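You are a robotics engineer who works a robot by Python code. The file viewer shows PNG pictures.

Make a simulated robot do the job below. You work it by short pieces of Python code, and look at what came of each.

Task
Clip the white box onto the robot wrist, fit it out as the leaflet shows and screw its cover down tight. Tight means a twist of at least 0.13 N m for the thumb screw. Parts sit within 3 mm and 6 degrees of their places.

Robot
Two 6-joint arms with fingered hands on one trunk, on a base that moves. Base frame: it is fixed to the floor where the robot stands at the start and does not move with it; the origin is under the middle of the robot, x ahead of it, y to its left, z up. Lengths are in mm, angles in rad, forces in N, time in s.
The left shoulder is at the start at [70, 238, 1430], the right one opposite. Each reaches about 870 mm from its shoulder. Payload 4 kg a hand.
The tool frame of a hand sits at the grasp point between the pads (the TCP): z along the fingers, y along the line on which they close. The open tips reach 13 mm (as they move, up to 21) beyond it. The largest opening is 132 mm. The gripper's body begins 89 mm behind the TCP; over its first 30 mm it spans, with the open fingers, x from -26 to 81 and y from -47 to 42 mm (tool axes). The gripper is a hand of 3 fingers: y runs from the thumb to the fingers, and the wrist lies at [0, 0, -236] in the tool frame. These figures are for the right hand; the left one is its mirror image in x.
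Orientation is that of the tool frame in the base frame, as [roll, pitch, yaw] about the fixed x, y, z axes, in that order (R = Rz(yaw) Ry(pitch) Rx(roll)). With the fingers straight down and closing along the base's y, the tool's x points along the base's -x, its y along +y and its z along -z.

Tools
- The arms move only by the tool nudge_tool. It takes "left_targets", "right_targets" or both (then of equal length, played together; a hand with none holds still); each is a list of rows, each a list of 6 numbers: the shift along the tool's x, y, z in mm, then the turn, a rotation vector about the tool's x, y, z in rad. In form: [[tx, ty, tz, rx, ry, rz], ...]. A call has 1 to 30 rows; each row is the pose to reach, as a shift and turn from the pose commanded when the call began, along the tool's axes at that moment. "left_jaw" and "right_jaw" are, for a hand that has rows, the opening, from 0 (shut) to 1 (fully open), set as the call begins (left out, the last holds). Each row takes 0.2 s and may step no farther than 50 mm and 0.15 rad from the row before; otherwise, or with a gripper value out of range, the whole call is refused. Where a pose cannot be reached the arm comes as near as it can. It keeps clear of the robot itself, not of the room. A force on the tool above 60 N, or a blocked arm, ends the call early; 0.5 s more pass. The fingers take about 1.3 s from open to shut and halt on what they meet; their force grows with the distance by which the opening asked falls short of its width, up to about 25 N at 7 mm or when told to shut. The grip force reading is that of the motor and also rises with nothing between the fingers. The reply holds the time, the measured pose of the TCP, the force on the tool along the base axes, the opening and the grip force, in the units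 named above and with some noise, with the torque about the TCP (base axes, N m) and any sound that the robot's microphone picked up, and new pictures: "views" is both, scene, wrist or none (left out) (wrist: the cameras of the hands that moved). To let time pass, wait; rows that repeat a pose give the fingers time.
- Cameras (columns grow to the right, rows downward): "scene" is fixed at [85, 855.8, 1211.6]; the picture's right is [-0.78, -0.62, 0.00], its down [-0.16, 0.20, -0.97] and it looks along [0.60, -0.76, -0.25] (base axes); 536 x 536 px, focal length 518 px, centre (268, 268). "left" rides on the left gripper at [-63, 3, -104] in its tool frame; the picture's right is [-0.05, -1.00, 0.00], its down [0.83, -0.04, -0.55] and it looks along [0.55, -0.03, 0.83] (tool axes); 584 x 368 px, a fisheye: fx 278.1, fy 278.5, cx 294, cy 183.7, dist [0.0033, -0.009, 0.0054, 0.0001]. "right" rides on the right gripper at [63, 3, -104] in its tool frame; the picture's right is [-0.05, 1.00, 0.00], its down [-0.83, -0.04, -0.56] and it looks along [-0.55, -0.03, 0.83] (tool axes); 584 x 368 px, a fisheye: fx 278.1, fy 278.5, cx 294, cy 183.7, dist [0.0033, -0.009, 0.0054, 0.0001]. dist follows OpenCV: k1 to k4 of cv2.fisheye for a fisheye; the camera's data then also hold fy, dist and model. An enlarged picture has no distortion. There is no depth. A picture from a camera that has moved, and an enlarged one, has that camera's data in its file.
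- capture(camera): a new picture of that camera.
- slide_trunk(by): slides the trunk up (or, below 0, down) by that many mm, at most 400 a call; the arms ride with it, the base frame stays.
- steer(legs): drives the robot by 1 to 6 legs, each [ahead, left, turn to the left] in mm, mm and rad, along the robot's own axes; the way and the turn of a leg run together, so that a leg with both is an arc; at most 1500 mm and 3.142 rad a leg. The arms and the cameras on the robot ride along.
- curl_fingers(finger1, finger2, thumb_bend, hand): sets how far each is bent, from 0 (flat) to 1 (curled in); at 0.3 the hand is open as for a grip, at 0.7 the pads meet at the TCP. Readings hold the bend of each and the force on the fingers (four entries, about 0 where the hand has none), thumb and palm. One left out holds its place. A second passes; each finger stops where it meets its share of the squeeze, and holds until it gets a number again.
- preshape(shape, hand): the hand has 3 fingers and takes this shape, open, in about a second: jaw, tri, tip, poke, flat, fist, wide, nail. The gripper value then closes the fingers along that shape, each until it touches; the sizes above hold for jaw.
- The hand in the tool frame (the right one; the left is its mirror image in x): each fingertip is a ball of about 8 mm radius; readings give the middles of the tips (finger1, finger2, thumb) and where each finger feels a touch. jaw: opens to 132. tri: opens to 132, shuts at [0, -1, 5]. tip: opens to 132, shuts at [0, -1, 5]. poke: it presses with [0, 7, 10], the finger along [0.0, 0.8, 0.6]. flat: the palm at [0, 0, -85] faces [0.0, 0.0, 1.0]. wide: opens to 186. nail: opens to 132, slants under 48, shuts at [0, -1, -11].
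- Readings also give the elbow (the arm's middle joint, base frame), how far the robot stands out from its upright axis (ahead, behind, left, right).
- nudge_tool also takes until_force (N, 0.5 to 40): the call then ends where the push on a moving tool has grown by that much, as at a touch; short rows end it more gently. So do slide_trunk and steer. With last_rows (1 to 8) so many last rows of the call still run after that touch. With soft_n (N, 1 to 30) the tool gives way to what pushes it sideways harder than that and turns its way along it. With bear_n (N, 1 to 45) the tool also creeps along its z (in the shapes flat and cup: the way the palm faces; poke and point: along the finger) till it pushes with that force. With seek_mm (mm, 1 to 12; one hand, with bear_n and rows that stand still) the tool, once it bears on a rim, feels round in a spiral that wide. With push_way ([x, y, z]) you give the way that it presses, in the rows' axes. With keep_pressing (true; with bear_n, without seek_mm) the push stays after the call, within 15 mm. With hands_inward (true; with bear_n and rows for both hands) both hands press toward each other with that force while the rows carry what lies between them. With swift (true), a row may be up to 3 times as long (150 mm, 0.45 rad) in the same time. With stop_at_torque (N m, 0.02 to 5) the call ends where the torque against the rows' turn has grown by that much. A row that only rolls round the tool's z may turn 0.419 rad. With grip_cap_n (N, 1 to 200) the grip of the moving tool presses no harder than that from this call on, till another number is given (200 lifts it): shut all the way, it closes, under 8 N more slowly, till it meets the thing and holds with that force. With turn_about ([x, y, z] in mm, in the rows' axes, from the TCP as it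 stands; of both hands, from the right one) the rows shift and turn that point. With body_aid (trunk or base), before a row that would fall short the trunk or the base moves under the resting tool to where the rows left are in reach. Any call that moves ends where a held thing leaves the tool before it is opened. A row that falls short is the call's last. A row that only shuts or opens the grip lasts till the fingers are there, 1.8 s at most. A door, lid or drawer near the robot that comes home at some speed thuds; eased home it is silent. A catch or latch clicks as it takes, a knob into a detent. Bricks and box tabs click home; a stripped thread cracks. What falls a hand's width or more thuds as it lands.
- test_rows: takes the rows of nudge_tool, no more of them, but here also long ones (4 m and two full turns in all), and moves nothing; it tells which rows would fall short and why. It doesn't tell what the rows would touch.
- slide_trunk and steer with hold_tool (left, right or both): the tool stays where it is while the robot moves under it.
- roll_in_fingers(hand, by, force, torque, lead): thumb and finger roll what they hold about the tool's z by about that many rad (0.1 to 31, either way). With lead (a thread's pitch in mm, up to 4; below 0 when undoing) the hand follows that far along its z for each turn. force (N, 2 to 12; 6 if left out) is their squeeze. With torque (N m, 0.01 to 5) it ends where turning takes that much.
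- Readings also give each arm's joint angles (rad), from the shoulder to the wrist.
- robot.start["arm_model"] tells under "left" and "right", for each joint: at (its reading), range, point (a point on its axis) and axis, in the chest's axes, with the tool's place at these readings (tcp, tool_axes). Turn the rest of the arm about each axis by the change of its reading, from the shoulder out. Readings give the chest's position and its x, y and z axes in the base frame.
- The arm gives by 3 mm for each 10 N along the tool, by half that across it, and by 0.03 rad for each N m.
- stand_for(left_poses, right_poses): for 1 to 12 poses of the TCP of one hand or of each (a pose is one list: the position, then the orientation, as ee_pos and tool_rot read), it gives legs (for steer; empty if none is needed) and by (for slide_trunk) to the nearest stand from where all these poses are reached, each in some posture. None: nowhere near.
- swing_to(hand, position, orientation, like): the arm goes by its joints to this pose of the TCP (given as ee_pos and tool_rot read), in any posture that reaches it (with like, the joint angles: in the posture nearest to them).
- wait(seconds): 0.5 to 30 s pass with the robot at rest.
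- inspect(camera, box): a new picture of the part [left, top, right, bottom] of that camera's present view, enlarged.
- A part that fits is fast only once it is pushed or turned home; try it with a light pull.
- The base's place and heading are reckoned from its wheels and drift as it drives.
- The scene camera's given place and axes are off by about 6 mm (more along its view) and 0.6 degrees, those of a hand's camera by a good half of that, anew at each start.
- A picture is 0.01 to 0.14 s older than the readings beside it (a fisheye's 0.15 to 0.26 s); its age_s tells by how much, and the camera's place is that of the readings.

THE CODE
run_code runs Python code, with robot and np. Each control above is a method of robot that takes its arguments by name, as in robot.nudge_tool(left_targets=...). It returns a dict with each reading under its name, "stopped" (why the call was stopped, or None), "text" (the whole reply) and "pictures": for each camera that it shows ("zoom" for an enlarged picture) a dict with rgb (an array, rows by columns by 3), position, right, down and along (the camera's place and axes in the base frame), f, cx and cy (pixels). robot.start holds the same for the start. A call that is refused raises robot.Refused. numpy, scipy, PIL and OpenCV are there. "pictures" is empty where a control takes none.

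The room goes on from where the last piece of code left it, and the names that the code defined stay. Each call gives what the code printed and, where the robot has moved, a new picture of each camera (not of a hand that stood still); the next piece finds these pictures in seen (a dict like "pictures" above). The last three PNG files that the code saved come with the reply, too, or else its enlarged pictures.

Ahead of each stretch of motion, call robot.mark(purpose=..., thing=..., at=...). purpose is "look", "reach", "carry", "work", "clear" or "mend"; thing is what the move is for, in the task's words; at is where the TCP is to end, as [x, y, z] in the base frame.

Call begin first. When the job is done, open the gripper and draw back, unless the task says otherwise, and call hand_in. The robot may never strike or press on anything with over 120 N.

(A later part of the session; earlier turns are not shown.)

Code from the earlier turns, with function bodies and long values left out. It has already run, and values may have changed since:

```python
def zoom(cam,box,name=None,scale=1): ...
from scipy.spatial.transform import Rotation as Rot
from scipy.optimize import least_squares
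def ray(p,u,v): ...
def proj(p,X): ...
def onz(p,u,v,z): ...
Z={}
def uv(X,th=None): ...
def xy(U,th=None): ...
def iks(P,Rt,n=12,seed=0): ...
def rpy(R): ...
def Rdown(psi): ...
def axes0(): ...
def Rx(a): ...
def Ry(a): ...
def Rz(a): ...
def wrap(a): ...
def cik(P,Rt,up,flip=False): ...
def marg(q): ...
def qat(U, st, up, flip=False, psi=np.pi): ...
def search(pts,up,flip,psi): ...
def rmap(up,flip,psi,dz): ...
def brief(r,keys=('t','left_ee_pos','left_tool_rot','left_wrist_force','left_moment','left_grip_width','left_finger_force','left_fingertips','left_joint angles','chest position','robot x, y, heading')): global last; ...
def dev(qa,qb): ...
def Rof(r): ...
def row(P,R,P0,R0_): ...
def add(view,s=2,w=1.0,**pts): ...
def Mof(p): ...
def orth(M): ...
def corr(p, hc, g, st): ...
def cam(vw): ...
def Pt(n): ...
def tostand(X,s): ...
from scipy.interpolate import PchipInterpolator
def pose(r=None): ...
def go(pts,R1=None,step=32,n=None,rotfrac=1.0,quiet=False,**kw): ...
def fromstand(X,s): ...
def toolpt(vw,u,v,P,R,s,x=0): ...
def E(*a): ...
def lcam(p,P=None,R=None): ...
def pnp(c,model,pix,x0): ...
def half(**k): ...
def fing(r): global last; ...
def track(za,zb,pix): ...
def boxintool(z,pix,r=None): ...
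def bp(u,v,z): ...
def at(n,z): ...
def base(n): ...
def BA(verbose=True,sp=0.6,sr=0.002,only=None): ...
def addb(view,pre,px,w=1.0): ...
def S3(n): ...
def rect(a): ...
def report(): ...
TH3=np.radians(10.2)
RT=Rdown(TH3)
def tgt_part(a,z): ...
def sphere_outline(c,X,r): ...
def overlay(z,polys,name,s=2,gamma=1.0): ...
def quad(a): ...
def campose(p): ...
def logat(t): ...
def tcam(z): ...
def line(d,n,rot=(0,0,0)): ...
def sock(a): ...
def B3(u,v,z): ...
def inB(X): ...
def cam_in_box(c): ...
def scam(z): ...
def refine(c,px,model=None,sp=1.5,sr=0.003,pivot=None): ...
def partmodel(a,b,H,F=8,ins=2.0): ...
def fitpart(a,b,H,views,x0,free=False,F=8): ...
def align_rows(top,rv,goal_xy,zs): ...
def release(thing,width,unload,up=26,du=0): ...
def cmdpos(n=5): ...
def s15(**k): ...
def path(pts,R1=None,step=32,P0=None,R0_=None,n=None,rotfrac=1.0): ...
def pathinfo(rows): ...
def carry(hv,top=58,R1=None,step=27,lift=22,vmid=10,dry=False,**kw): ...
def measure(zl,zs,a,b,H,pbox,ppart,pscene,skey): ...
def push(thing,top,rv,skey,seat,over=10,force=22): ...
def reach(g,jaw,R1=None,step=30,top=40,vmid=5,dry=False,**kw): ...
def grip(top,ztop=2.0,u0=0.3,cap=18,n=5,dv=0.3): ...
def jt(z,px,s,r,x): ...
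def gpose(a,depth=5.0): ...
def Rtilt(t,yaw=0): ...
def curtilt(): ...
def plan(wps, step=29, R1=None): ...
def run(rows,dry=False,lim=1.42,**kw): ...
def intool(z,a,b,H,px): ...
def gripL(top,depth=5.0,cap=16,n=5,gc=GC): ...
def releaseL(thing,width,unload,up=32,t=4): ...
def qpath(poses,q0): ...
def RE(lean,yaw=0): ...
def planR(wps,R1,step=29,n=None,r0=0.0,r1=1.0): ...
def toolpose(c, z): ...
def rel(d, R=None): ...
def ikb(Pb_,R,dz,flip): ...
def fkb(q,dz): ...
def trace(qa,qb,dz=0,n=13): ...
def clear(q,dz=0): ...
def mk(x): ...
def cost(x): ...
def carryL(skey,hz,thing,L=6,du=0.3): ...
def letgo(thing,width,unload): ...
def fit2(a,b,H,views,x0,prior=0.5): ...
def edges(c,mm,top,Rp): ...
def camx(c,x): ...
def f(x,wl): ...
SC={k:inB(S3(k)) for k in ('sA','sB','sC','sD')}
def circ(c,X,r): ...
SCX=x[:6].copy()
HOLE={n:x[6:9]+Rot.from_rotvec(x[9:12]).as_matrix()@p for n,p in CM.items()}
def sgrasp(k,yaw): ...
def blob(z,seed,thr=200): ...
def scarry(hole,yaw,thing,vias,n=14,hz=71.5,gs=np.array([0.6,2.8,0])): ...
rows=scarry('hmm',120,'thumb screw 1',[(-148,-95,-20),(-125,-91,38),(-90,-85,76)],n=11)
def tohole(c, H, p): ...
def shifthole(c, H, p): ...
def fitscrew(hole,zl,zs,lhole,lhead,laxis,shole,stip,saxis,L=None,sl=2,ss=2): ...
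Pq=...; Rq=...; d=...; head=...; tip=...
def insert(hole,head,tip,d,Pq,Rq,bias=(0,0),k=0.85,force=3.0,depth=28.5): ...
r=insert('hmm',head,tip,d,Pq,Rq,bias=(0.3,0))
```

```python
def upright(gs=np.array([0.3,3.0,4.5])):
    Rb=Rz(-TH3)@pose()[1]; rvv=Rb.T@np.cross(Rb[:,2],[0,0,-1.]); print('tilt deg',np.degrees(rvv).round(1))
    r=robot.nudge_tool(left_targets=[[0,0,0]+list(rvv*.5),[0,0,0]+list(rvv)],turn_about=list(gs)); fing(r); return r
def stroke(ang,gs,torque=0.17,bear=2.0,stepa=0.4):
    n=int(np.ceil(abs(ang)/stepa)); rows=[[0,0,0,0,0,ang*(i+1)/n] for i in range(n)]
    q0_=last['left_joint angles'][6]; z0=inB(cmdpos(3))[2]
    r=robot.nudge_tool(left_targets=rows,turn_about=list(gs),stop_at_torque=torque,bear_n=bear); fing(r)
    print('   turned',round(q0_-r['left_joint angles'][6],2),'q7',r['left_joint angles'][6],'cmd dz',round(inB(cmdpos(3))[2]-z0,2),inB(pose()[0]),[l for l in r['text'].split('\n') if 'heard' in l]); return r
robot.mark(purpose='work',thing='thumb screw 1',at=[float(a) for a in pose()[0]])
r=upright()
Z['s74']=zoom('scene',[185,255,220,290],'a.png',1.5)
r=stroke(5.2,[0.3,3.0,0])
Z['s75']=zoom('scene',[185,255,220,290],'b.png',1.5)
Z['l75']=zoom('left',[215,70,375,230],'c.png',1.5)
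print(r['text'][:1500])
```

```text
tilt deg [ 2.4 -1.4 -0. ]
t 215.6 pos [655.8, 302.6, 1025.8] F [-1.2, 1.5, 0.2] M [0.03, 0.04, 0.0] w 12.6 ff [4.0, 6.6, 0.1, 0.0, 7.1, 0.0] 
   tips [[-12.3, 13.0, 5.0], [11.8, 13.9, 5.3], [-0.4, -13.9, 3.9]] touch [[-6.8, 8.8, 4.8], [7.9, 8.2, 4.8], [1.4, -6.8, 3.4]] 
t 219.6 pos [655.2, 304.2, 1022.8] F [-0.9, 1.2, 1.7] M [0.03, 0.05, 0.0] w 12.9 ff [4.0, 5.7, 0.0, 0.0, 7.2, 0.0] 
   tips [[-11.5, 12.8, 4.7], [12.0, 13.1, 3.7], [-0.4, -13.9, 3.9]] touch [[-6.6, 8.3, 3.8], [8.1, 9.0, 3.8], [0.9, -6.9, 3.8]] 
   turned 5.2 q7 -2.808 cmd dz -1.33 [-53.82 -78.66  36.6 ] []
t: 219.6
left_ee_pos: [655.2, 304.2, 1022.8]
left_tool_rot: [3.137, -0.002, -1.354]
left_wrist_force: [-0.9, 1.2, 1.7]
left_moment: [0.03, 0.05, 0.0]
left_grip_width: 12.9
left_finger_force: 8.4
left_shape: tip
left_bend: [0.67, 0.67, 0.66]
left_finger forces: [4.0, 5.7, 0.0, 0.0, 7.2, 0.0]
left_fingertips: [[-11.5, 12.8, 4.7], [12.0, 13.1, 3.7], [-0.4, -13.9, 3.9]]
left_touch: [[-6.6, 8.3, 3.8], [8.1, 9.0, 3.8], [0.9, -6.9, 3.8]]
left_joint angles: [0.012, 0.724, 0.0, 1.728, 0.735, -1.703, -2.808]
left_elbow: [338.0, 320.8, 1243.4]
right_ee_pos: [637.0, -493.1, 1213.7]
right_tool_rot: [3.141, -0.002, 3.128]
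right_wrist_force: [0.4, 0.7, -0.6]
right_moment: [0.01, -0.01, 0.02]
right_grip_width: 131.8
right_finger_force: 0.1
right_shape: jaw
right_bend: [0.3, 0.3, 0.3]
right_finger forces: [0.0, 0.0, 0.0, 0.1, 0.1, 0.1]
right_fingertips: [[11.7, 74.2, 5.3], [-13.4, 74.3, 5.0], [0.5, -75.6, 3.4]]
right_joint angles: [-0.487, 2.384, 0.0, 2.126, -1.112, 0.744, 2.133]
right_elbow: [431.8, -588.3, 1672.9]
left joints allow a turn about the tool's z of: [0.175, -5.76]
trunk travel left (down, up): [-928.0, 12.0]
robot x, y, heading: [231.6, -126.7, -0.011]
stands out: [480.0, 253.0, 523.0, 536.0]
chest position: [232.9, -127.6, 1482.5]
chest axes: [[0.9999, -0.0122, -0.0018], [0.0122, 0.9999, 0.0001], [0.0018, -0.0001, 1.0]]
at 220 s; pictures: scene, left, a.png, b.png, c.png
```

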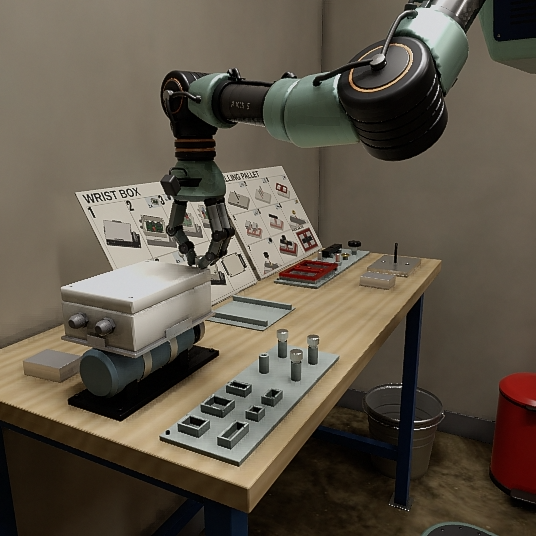

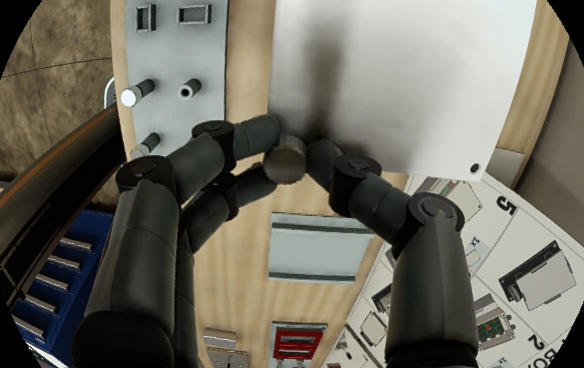

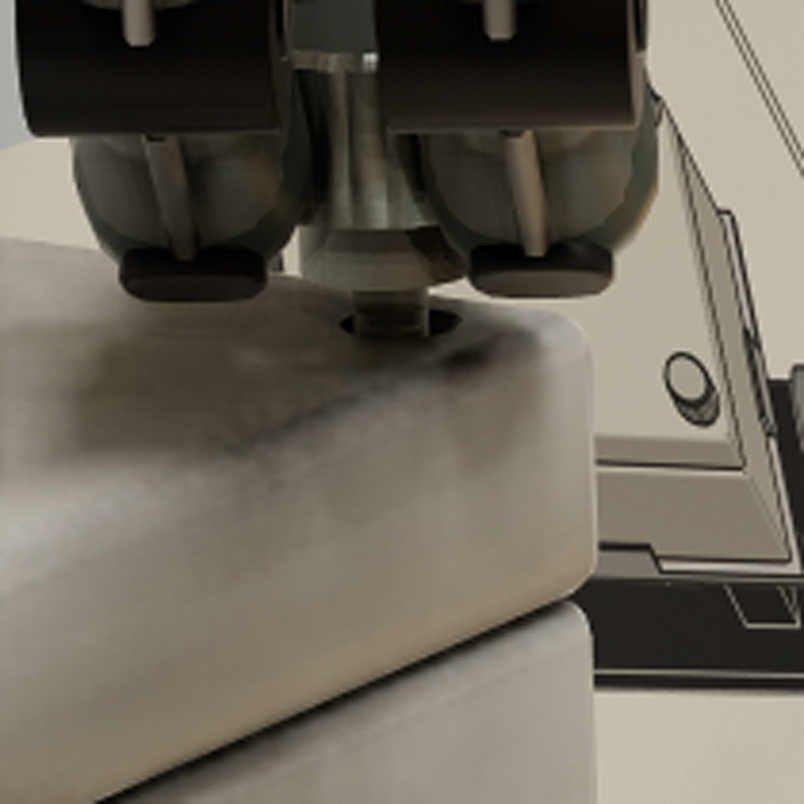

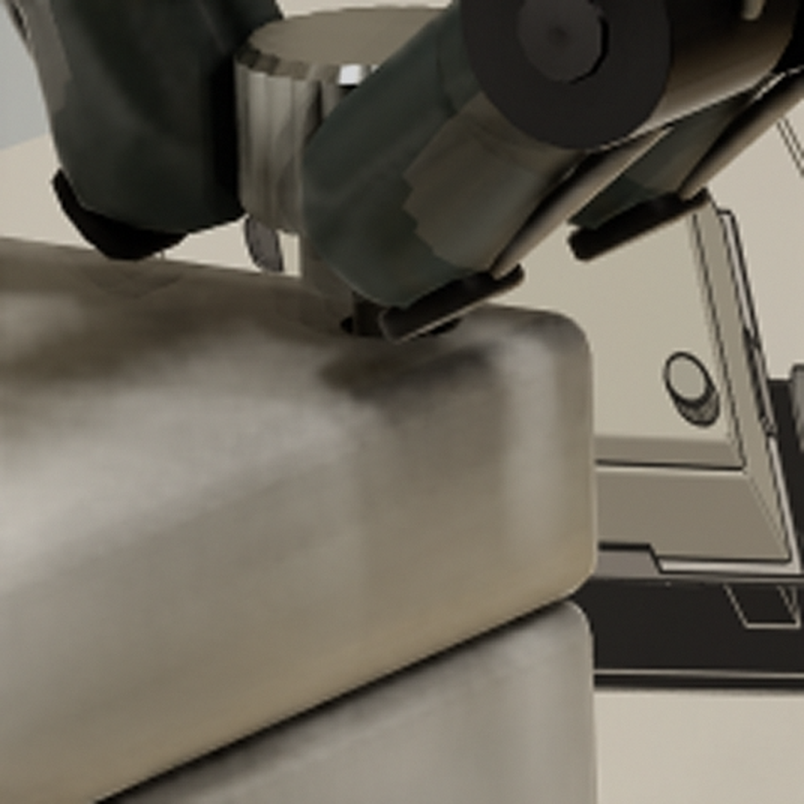

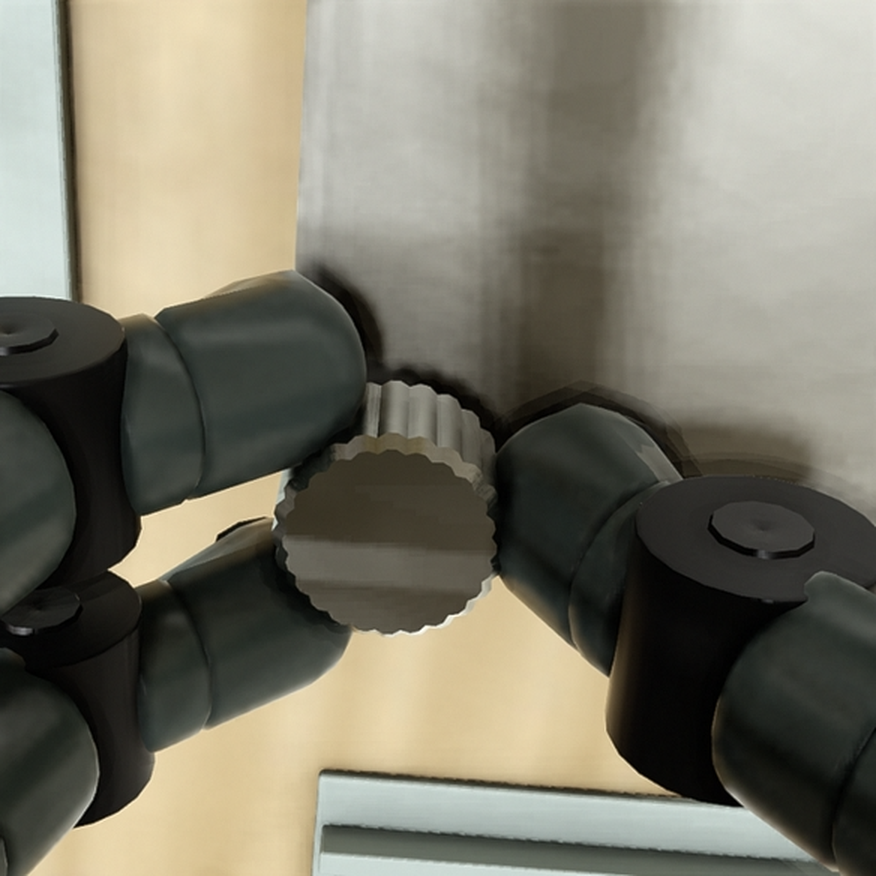

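```python
def curyaw():
    Rb=Rz(-TH3)@pose()[1]; y=np.degrees(np.arctan2(Rb[1,1],Rb[0,1])); ref=np.degrees(last['left_joint angles'][6]-0.15); return y+360*round((ref-y)/360)
def spin(wps,yaw,n,w0=0.0,w1=1.0):
    # path through box points with a pure roll from the present yaw to 'yaw'
    P0=cmdpos(); R0_=pose()[1]; Q=np.array([inB(P0)]+[list(w) for w in wps],float); y0=curyaw()
    d=np.r_[0,np.cumsum(np.maximum(np.linalg.norm(np.diff(Q,axis=0),axis=1),1e-3))]; f_=PchipInterpolator(d,Q,axis=0)
    t=np.arange(1,n+1)/n; s=0.5*t+0.5*(0.5-0.5*np.cos(np.pi*t)); w=np.clip((t-w0)/(w1-w0),0,1)
    R0v=Rtilt(0,y0)
    return [list(R0v.T@(B3(*f_(si*d[-1]))-P0))+[0,0,-np.radians(yaw-y0)*wi] for si,wi in zip(s,w)]
def off(thing,w=22):
    robot.mark(purpose='clear',thing=thing,at=[float(a) for a in pose()[0]+[0,0,20]])
    r=robot.nudge_tool(left_targets=[[0,0,-0.8,0,0,0]],left_jaw=w/132); fing(r); return r
r=off('thumb screw 1',26)
print(curyaw())
DS=4.5; GS=np.array([0.2,2.6,4.6]); gb=sgrasp('sC',135); a=inB(cmdpos())
rows=spin([(a[0]-2,a[1],a[2]+20),(-110,-86,60),(-175,-92,10),(gb[0]+1,gb[1],gb[2]+35),tuple(gb)],135,16,w0=1/16,w1=15/16)
print(np.round(rows,2)[[0,1,2,-2,-1]]); print(robot.test_rows(left_targets=rows)['text'][:200]); pathinfo(rows)
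Z['s76']=zoom('scene',[185,255,220,290],'b.png',1.5)
```

```text
t 220.9 pos [656.0, 305.5, 1022.8] F [0.1, -1.6, 0.2] M [0.01, -0.05, 0.01] w 25.7 ff [0.0, 0.0, 0.0, 0.0, 0.0, 0.0] 
   tips [[-11.5, 21.2, 4.7], [12.0, 21.0, 5.4], [0.5, -21.0, 3.6]] touch None 
-177.60700981144691
[[ -0.02   0.55 -12.39   0.     0.    -0.  ]
 [ -0.08   2.37 -20.19   0.     0.    -0.39]
 [  0.62  11.76 -21.48   0.     0.    -0.78]
 [ 11.07 156.05 119.55   0.     0.    -5.46]
 [ 11.07 156.14 129.45   0.     0.    -5.46]]
every row is in reach
left fingertips at the last pose, as now bent (base frame): [[496.0, 281.0, 889.0], [482.0, 261.0, 888.0], [523.0, 247.0, 891.0]]
[[ -53.  -55.  -64.  -84. -106. -124. -142. -159. -173. -186. -196. -204. -207. -208. -209. -209.]
 [ -79.  -79.  -80.  -83.  -85.  -87.  -89.  -90.  -92.  -93.  -95.  -96.  -97.  -97.  -97.  -97.]
 [  50.   58.   59.   60.   60.   57.   46.   30.   13.   -4.  -22.  -39.  -55.  -69.  -82.  -92.]] 
q2 [0.74 0.76 0.79 0.84 0.92 0.98 1.01 1.   0.96 0.91 0.85 0.78 0.72 0.67 0.63 0.61]
at 221 s; pictures: scene, left, b.png
```

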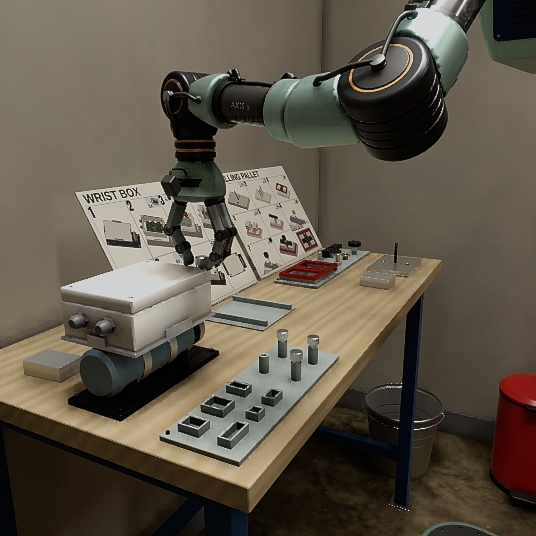

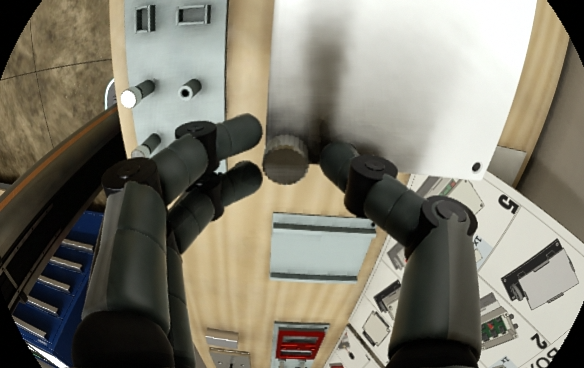

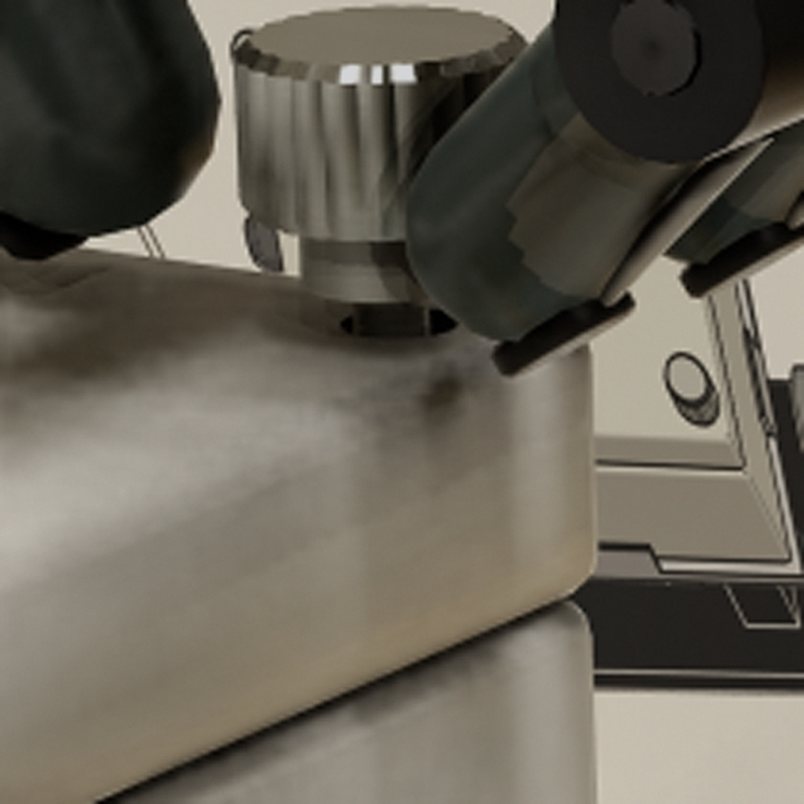

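```python
robot.mark(purpose='reach',thing='thumb screw 2',at=[float(a) for a in B3(*gb)])
def fast(rows,**kw):
    try: r=robot.nudge_tool(left_targets=rows+[rows[-1]],**kw)
    except robot.Refused as e:
        print('refused:',e); r=robot.nudge_tool(left_targets=rows+[rows[-1]],swift=True,**kw)
    fing(r); print(r['left_tool_rot'],r['left_joint angles'],inB(pose()[0]),inB(cmdpos())); return r
r=fast(rows)
Z['l77']=zoom('left',[215,70,375,230],'a.png',2)
Z['s77']=zoom('scene',[260,320,335,395],'b.png',1.5)
```

```text
refused: row 2 steps farther than a row can; nothing moved
t 224.5 pos [507.2, 259.2, 894.0] F [0.1, -0.2, -0.1] M [0.04, -0.02, -0.02] w 26.0 ff [0.0, 0.0, 0.1, 0.0, 0.1, 0.1] 
   tips [[-11.5, 21.2, 4.7], [12.0, 21.0, 5.4], [0.1, -21.6, 3.7]] touch None 
[-3.138, -0.003, -2.18] [-0.494, 0.618, 0.0, 1.845, 0.562, -1.302, 2.705] [-207.45  -96.74  -92.2 ] [-208.17  -96.5   -92.11]
at 224 s; pictures: scene, left, a.png, b.png
```

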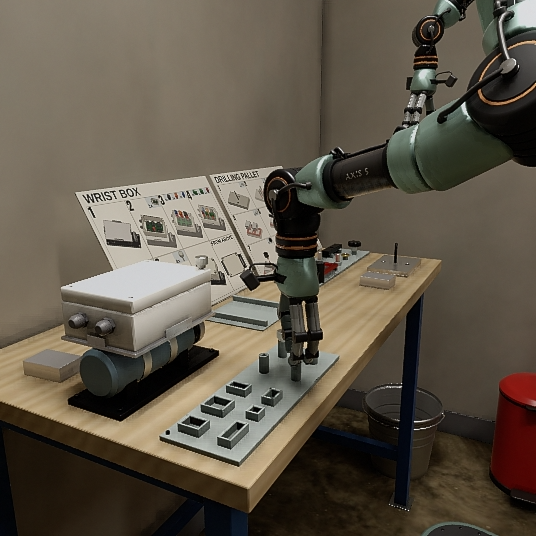

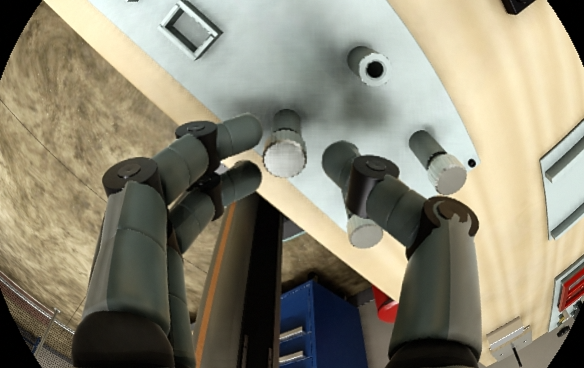

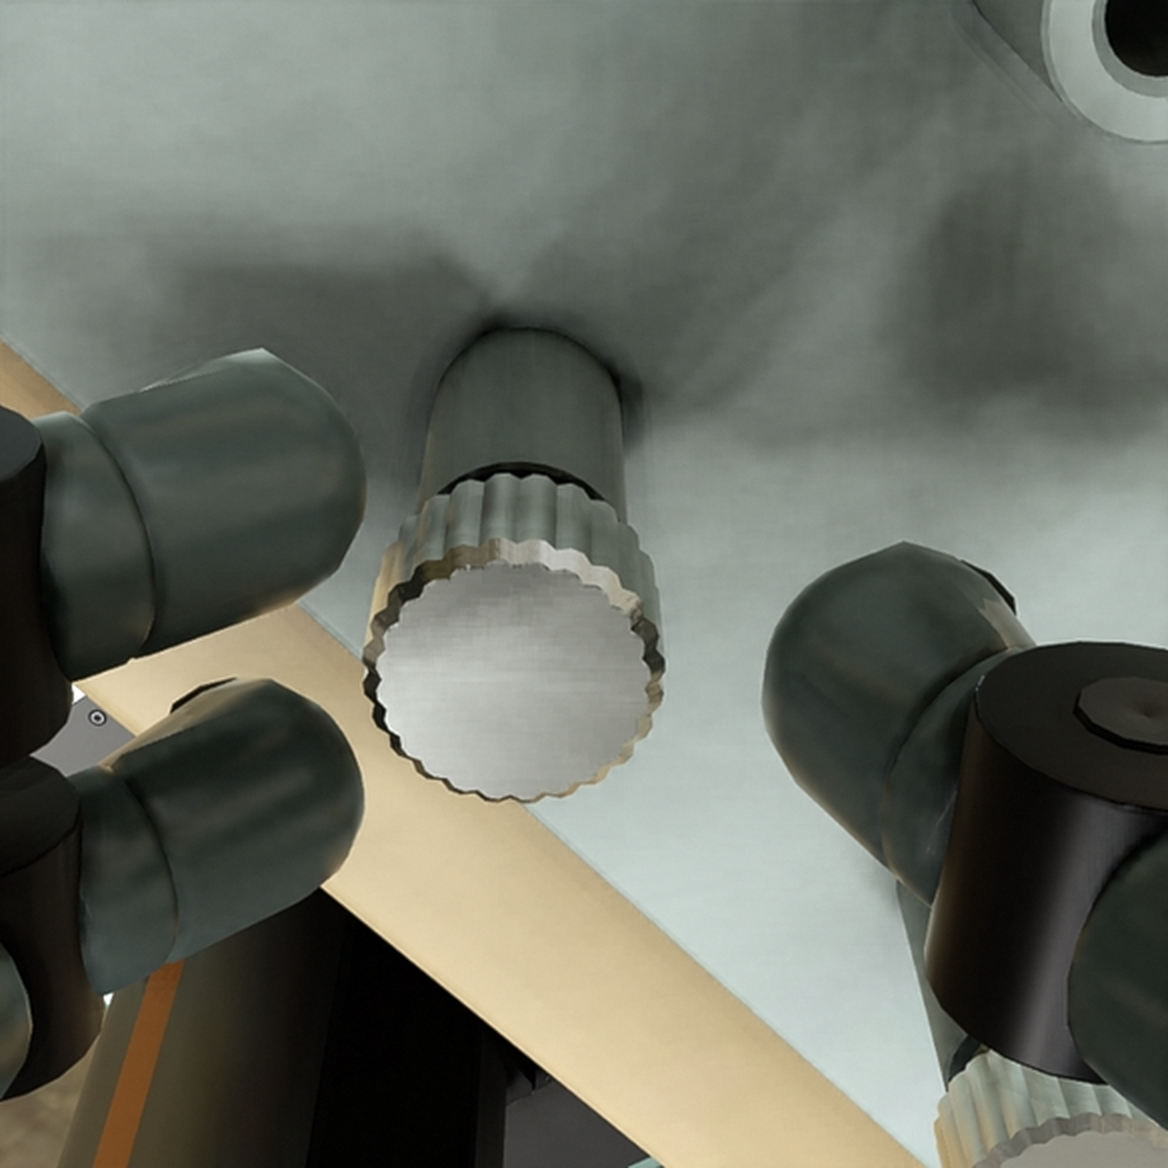

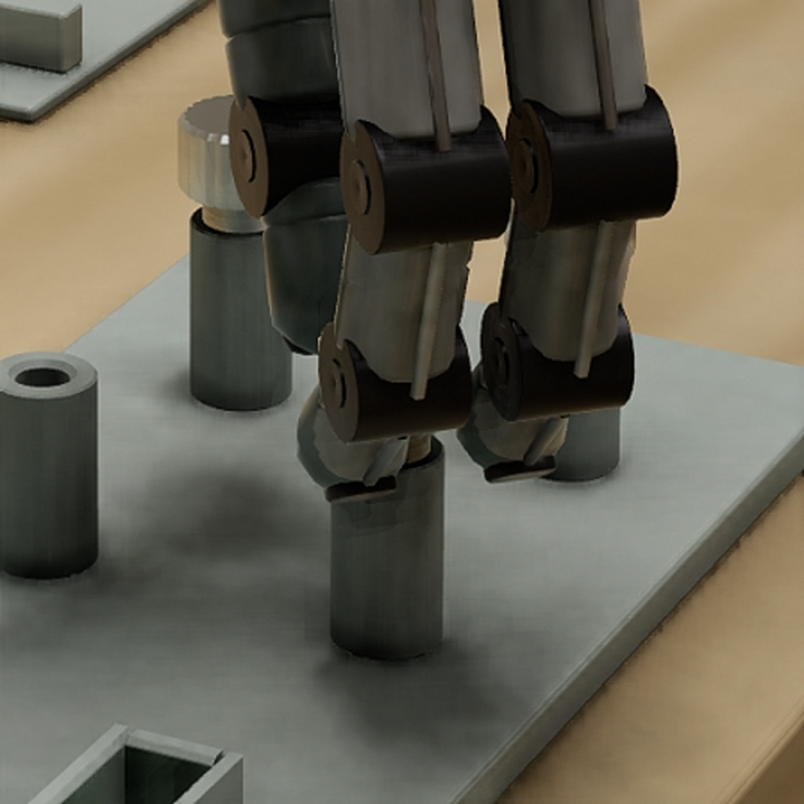

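```python
def headin(z,l,r_,t,b,s_=2,R=8.75):
    ct=tcam(z); th=np.linspace(0,2*np.pi,90)
    def f(x):
        p=proj(ct,x+np.c_[R*np.cos(th),R*np.sin(th),0*th])*s_; return [p[:,0].min()-l,p[:,0].max()-r_,p[:,1].min()-t,p[:,1].max()-b]
    s=least_squares(f,[0,2,0.]); return s.x.round(2),np.round(s.fun,1)
print('first',headin(Z['l70'],383,665,603,848),headin(Z['l72'],374,659,602,843))
print('now',headin(Z['l77'],376,650,563,800))
ct=tcam(Z['l77']); print([onz(ct,257,340.5,z_).round(1) for z_ in (-1,0,1,2)])
Rb=Rz(-TH3)@pose()[1]; print('by readings',Rb.T@(SC['sC']-inB(pose()[0])),Rb.T@(SC['sC']-inB(cmdpos())))
c2=scam(Z['s77']); tips=inB(cmdpos())+np.array(last['left_fingertips'])@Rb.T
overlay(Z['s77'],[(sphere_outline(c2,t_,8),'yellow') for t_ in tips]+[(circ(c2,SC['sC']-[0,0,45.5],8),'red')],'b.png',2,0.7)
```

```text
first (array([-0.57,  2.82, -2.83]), array([-0.4,  0.4,  0.4, -0.5])) (array([-0.62,  3.29, -2.59]), array([ 1.3, -1.3, -1.4,  1.6]))
now (array([-0.67,  3.64,  2.52]), array([ 0.8, -0.8, -0.8,  0.9]))
[array([-3. ,  3.6, -1. ]), array([-2.5,  3.6,  0. ]), array([-1.9,  3.6,  1. ]), array([-1.4,  3.6,  2. ])]
by readings [0.75 3.25 0.13] [0.4  2.58 0.22]
at 224 s; pictures: scene, b.png
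```

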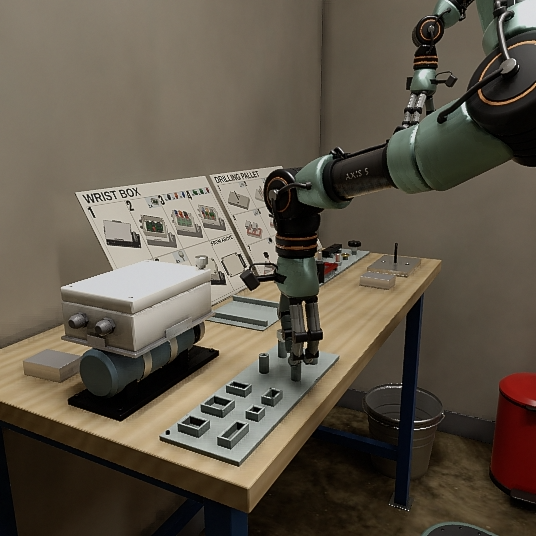

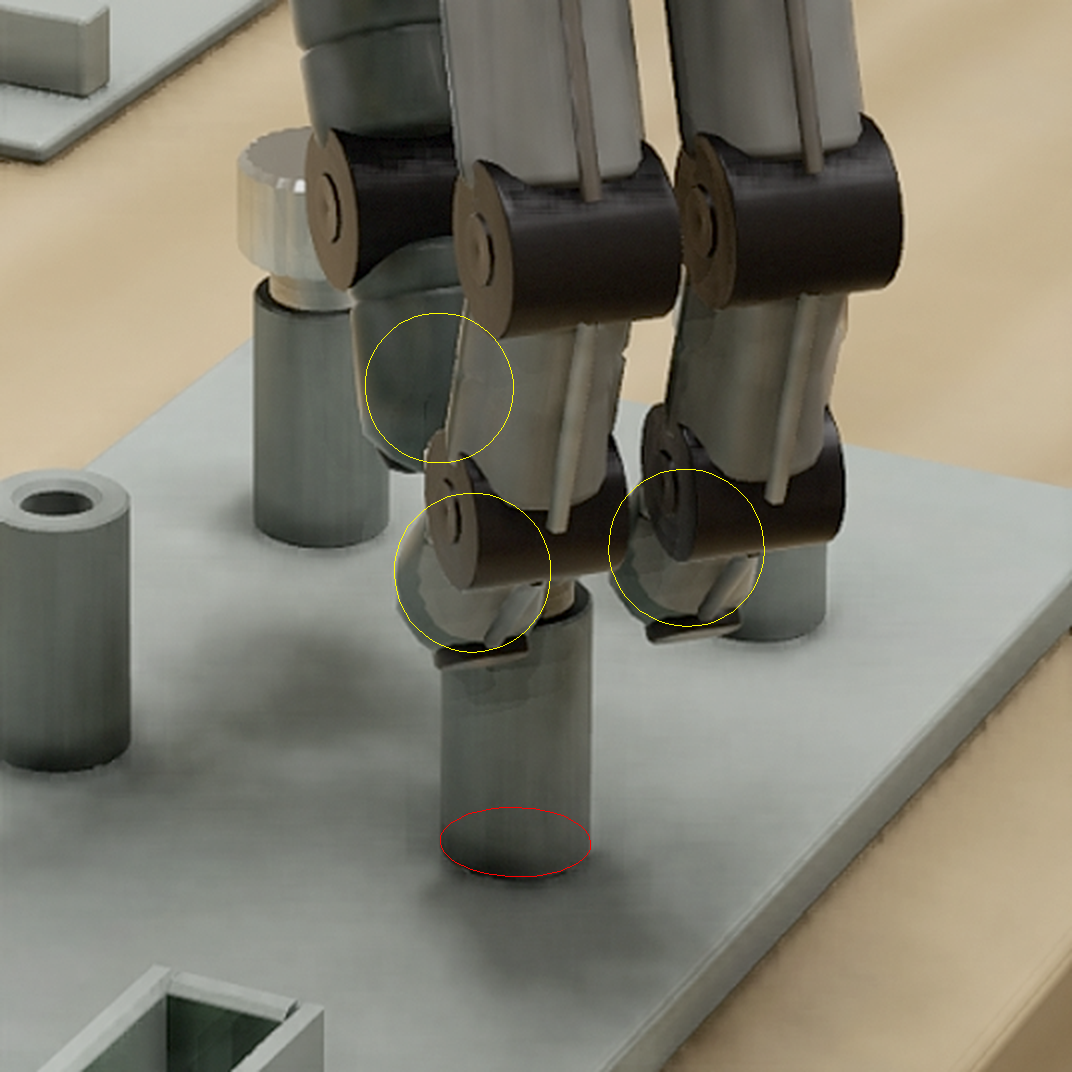

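```python
Z['l78']=zoom('left',[215,70,375,230],'a.png',2); print({k:v for k,v in Z['l78'].items() if k!='rgb'})
print(np.abs(Z['l78']['rgb'].astype(int)-Z['l77']['rgb']).mean())
```

```text
{'position': array([539.6, 313.3, 995.7]), 'right': array([ 0.85, -0.53,  0.  ]), 'down': array([-0.44, -0.7 ,  0.56]), 'along': array([-0.29, -0.47, -0.83]), 'f': 929.3, 'cx': 287.9, 'cy': 419.0, 'age_s': 0.191}
0.876160122286858
at 224 s; pictures: a.png
```

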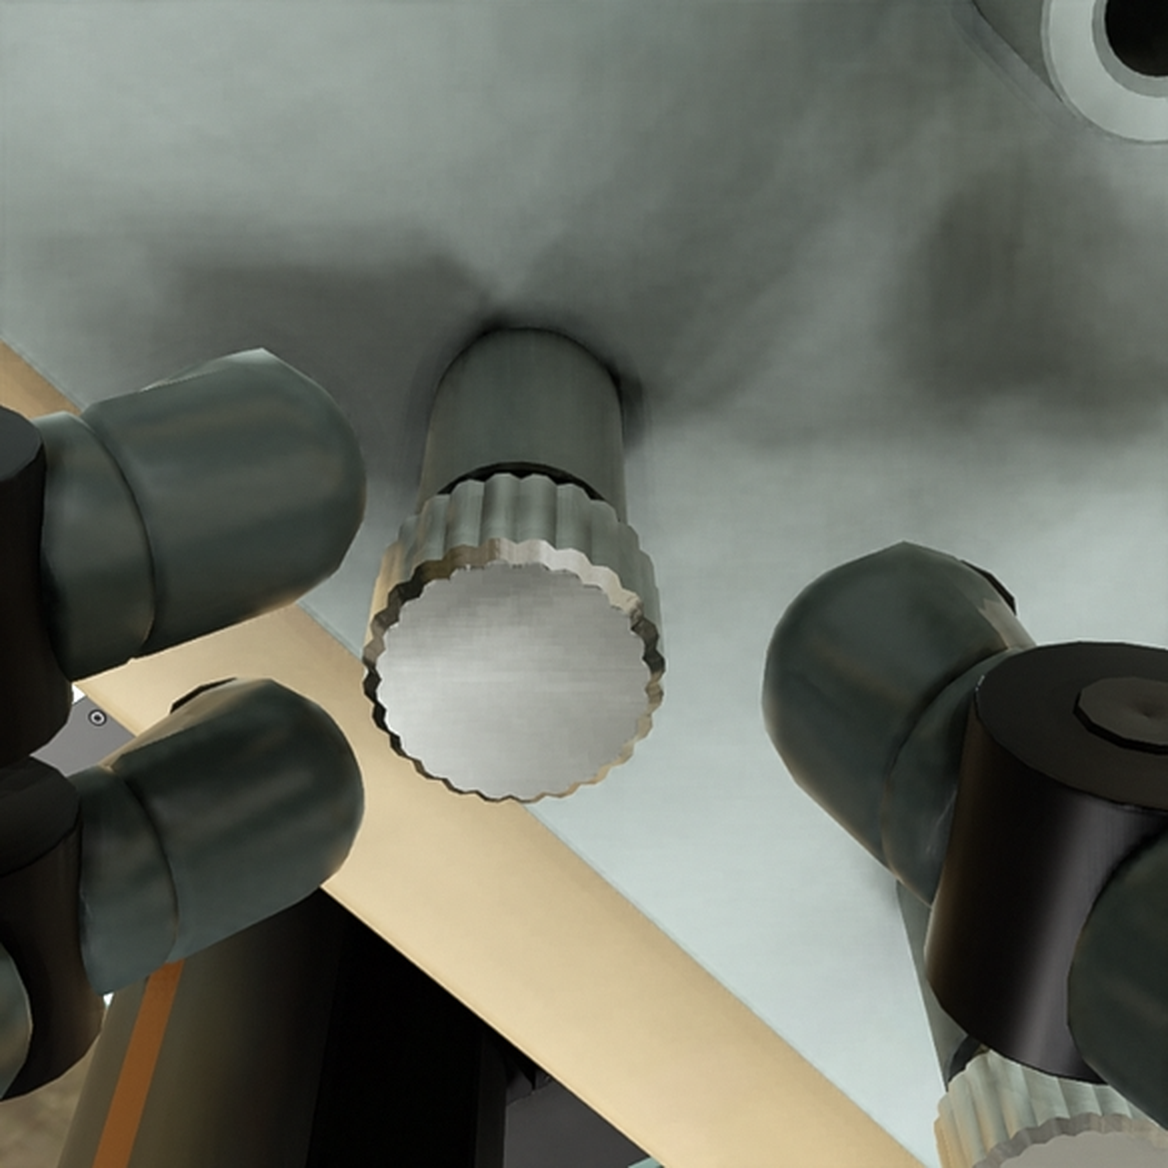

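```python
r=robot.nudge_tool(left_targets=[[0,0.2,0.5,0,0,0]]*4,left_jaw=8.0/132,grip_cap_n=12); fing(r)
ff=r['left_finger forces']
if min(ff[0],ff[1])>1.5 and ff[4]>5:
    rows=scarry('hpp',180,'thumb screw 2',[(-190,-92,-15),(-145,-70,40),(-85,-30,78),(0,38,82)],n=14,gs=np.array([0.3,2.0,0]))
    r=run(rows)
    if r:
        print(r['left_joint angles'])
        Z['l79']=zoom('left',[215,70,375,230],'a.png',2)
        Z['s79']=zoom('scene',[35,228,105,298],'b.png',2)
```

```text
t 226.3 pos [505.8, 259.4, 893.3] F [-0.3, -0.09, -0.04] M [-0.01, -0.03, -0.02] w 11.9 ff [2.4, 4.3, 0.0, 0.1, 6.0, 0.0] 
   tips [[-11.6, 13.1, 4.4], [12.2, 13.4, 4.5], [0.1, -14.6, 4.3]] touch [[-6.0, 8.8, 4.8], [7.6, 9.1, 4.8], [1.5, -8.0, 3.4]] 
[[-209. -209. -209. -195. -177. -155. -133. -109.  -85.  -62.  -40.  -19.    1.   23.   44.   55.   56.]
 [ -96.  -96.  -96.  -93.  -87.  -76.  -63.  -47.  -30.  -12.    6.   23.   39.   56.   71.   79.   80.]
 [ -85.  -72.  -55.  -23.    5.   30.   51.   69.   78.   80.   81.   82.   82.   82.   82.   81.   72.]] 
q2 [0.63 0.67 0.73 0.85 0.97 1.09 1.16 1.19 1.14 1.07 1.01 0.95 0.9  0.85 0.8  0.78 0.77]
NOT MOVED left hand would fall short: row 5, 6, 7, 8, 9, 10, 11, 12, 13, 14 (row 5: joint 6 at its end (1 is at the shoulder); short by 16.0 mm and 0.035 rad; another posture of the arm reaches the last pose; w
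at 226 s; pictures: scene, left
```

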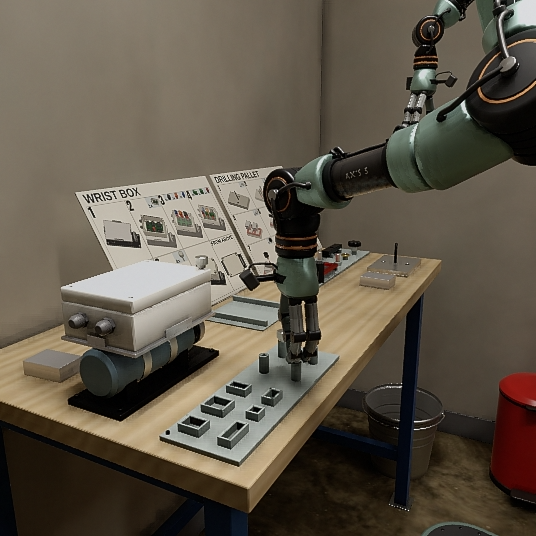

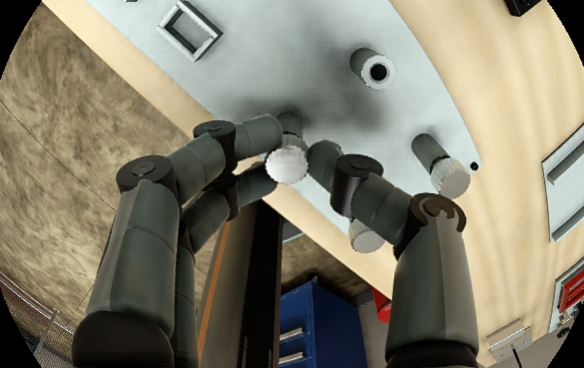

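```python
def scarry(hole,q7e,thing,vias,n=14,hz=71.0,gs=np.array([0.3,2.0,0])):
    a=inB(cmdpos()); yaw=np.degrees(q7e-ikb(HOLE[hole]+[0,0,50],RT,0,True)[6]); R1=Rtilt(0,yaw); e_=HOLE[hole]-Rz(-TH3)@R1@gs; e_[2]=hz
    robot.mark(purpose='carry',thing=thing,at=[float(x) for x in B3(e_[0],e_[1],40)])
    first=[rel((0,0,7)),rel((0,0,20)),rel((0,0,37))]
    P0=cmdpos(); R0_=pose()[1]; Q=np.array([a+[0,0,37]]+[list(w) for w in vias]+[e_+[0,0,9],e_],float)
    d=np.r_[0,np.cumsum(np.linalg.norm(np.diff(Q,axis=0),axis=1))]; f_=PchipInterpolator(d,Q,axis=0)
    y0=curyaw(); e0=Rot.from_matrix(Rtilt(0,y0).T@R0_).as_rotvec(); q70=ikb(Q[0],RT,0,True)[6]+np.radians(y0)
    t=np.arange(1,n+1)/n; s=0.55*t+0.45*np.sin(np.pi/2*t); w=np.clip(t/0.9,0,1); rows=first; yp=y0; ys=[]
    for si,wi in zip(s,w):
        P=f_(si*d[-1]); y=np.degrees(q70+(q7e-q70)*wi-ikb(P,RT,0,True)[6]); y=np.clip(y,yp-8,yp+8); yp=y; ys.append(round(y))
        rows.append(row(B3(*P),Rtilt(0,y)@Rot.from_rotvec(e0*(1-wi)).as_matrix(),P0,R0_))
    print('yaws',ys,'q7 start',round(q70,2)); return rows
rows=scarry('hpp',2.8,'thumb screw 2',[(-190,-92,-15),(-145,-70,40),(-85,-30,78),(0,38,82)],n=14)
r=run(rows)
if r:
    print(r['left_joint angles'])
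    Z['l79']=zoom('left',[215,70,375,230],'a.png',2)
    Z['s79']=zoom('scene',[35,228,105,298],'b.png',2)
```

```text
yaws [130, 127, 126, 127, 130, 135, 142, 147, 153, 159, 165, 171, 174, 175] q7 start 2.8
[[-209. -209. -209. -195. -177. -155. -133. -109.  -85.  -62.  -40.  -19.    1.   23.   44.   55.   56.]
 [ -96.  -96.  -96.  -93.  -87.  -76.  -63.  -47.  -30.  -12.    6.   23.   39.   56.   71.   79.   80.]
 [ -85.  -72.  -55.  -23.    5.   30.   51.   69.   78.   80.   81.   82.   82.   82.   81.   80.   71.]] 
q2 [0.63 0.67 0.73 0.85 0.97 1.09 1.16 1.19 1.14 1.07 1.01 0.95 0.9  0.85 0.8  0.78 0.76]
t 231.1 pos [736.3, 481.0, 1057.8] F [0.6, 0.2, 0.2] M [-0.03, -0.03, 0.0] w 12.1 ff [2.8, 5.0, 0.0, 0.0, 6.6, 0.0] 
   tips [[-11.6, 13.1, 4.4], [11.9, 13.4, 4.7], [0.1, -14.6, 4.3]] touch [[-7.1, 8.3, 5.3], [7.8, 9.0, 4.3], [0.0, -6.6, 3.6]] 
[3.14, 0.006, -1.477]
[0.552, 0.778, 0.0, 0.925, 0.639, -1.62, 2.812]
at 231 s; pictures: scene, left, a.png, b.png
```

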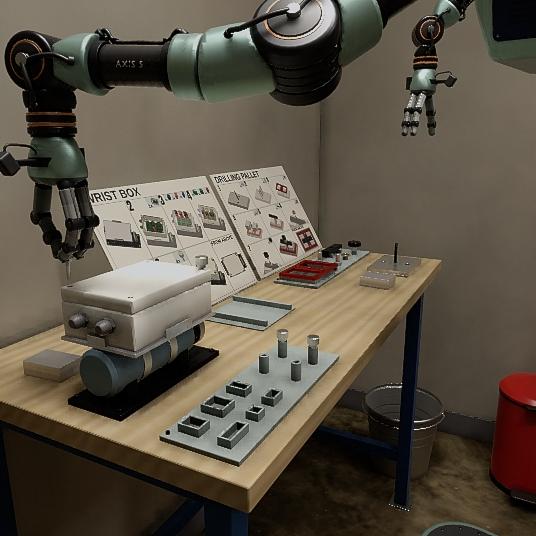

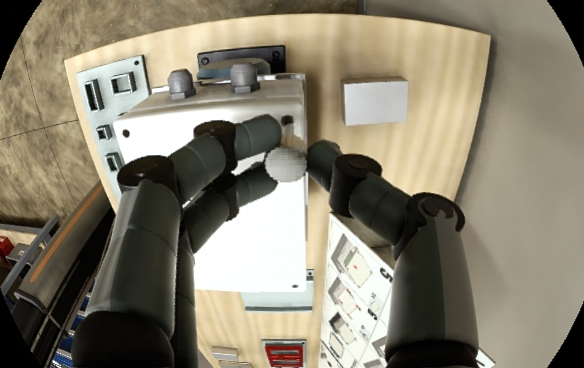

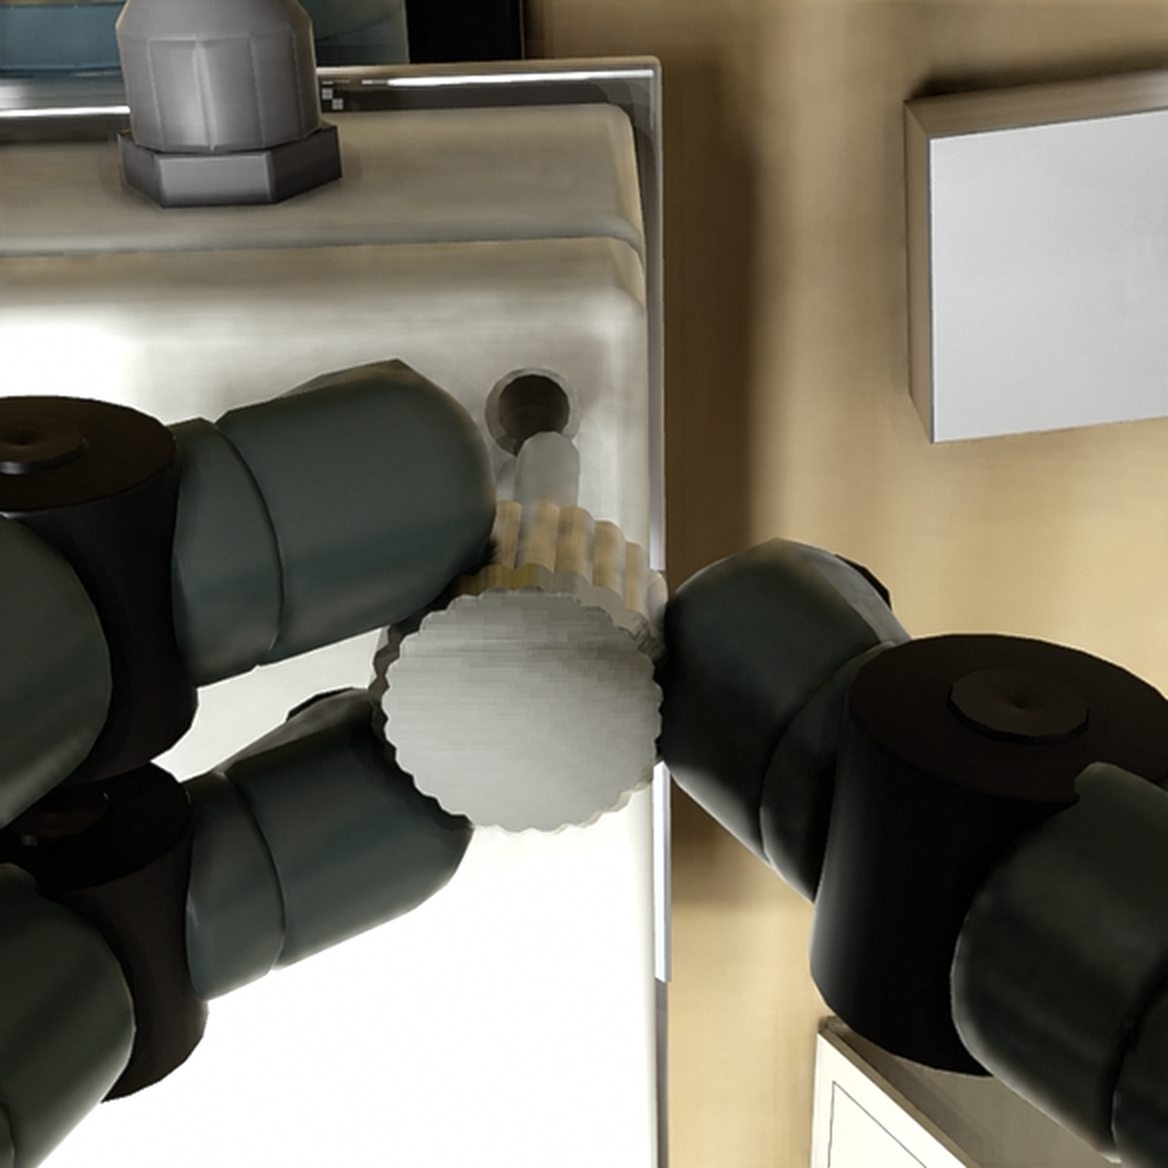

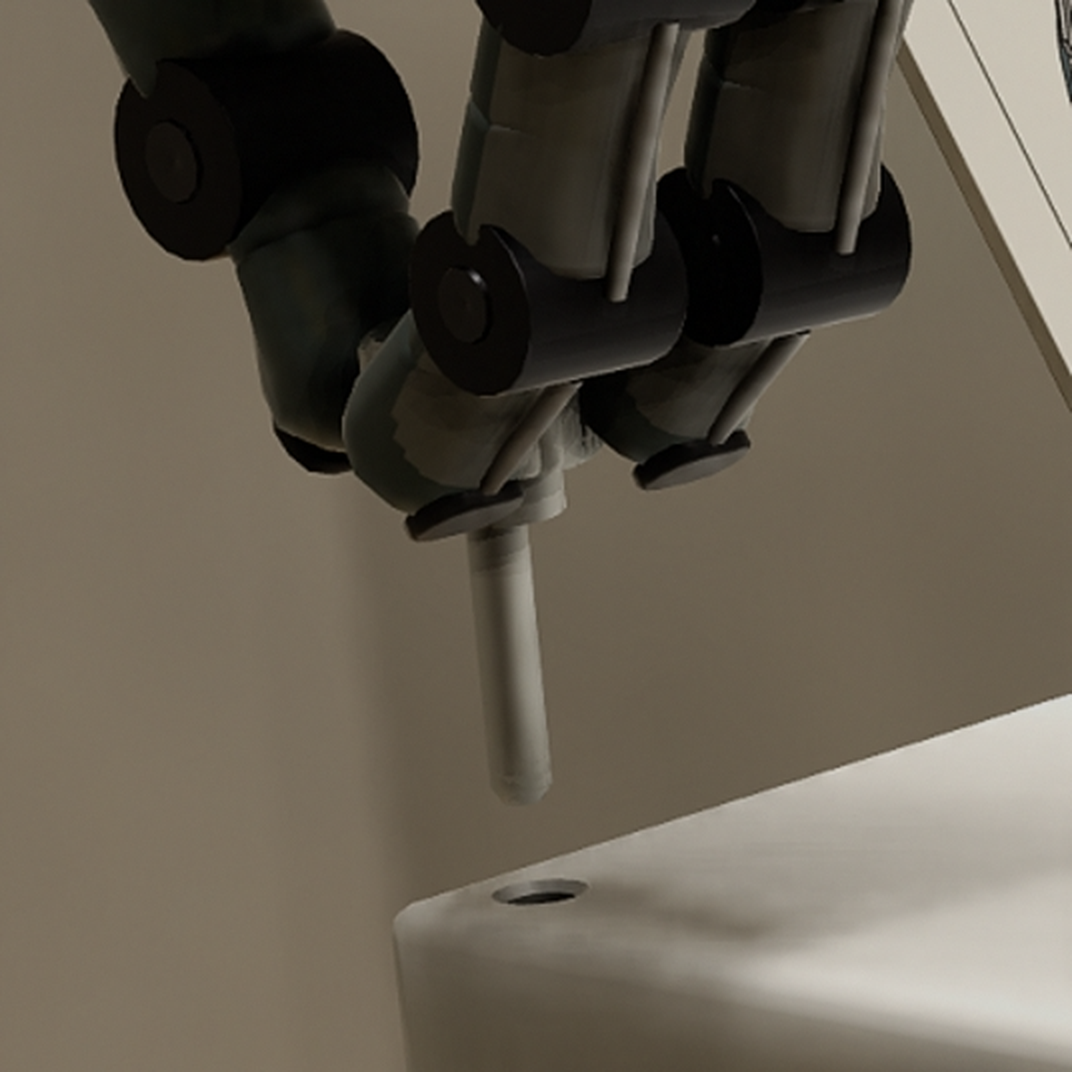

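```python
head,tip,d,Pq,Rq=fitscrew('hpp',Z['l79'],Z['s79'],(532,411),(522,709),[(546,495),(550,460)],(540,892),(524,801),[(499,545),(520,760)],L=45.3)
print(headin(Z['l79'],382,662,589,831),inB(cmdpos()),Pq)
```

```text
cam slid [ 1.05 -1.47  0.52]
  cam slid [0.11 0.06 0.15]
  head [ 0.17  0.57 53.15] tip [ 1.65 -0.78  8.1 ] L 45.1 tilt deg [ 1.87 -1.71] in tool [-0.88  3.03 -0.79] res [-0.5  0.6  0.7  0.4 -0.1 -0.1 -1.8  0.3  0.  -1. ]
(array([-0.69,  2.98, -1.12]), array([ 0.2, -0.2, -0.3,  0.3])) [56.69 79.18 71.2 ] [57.54 79.23 72.51]
at 231 s; pictures: scene
```

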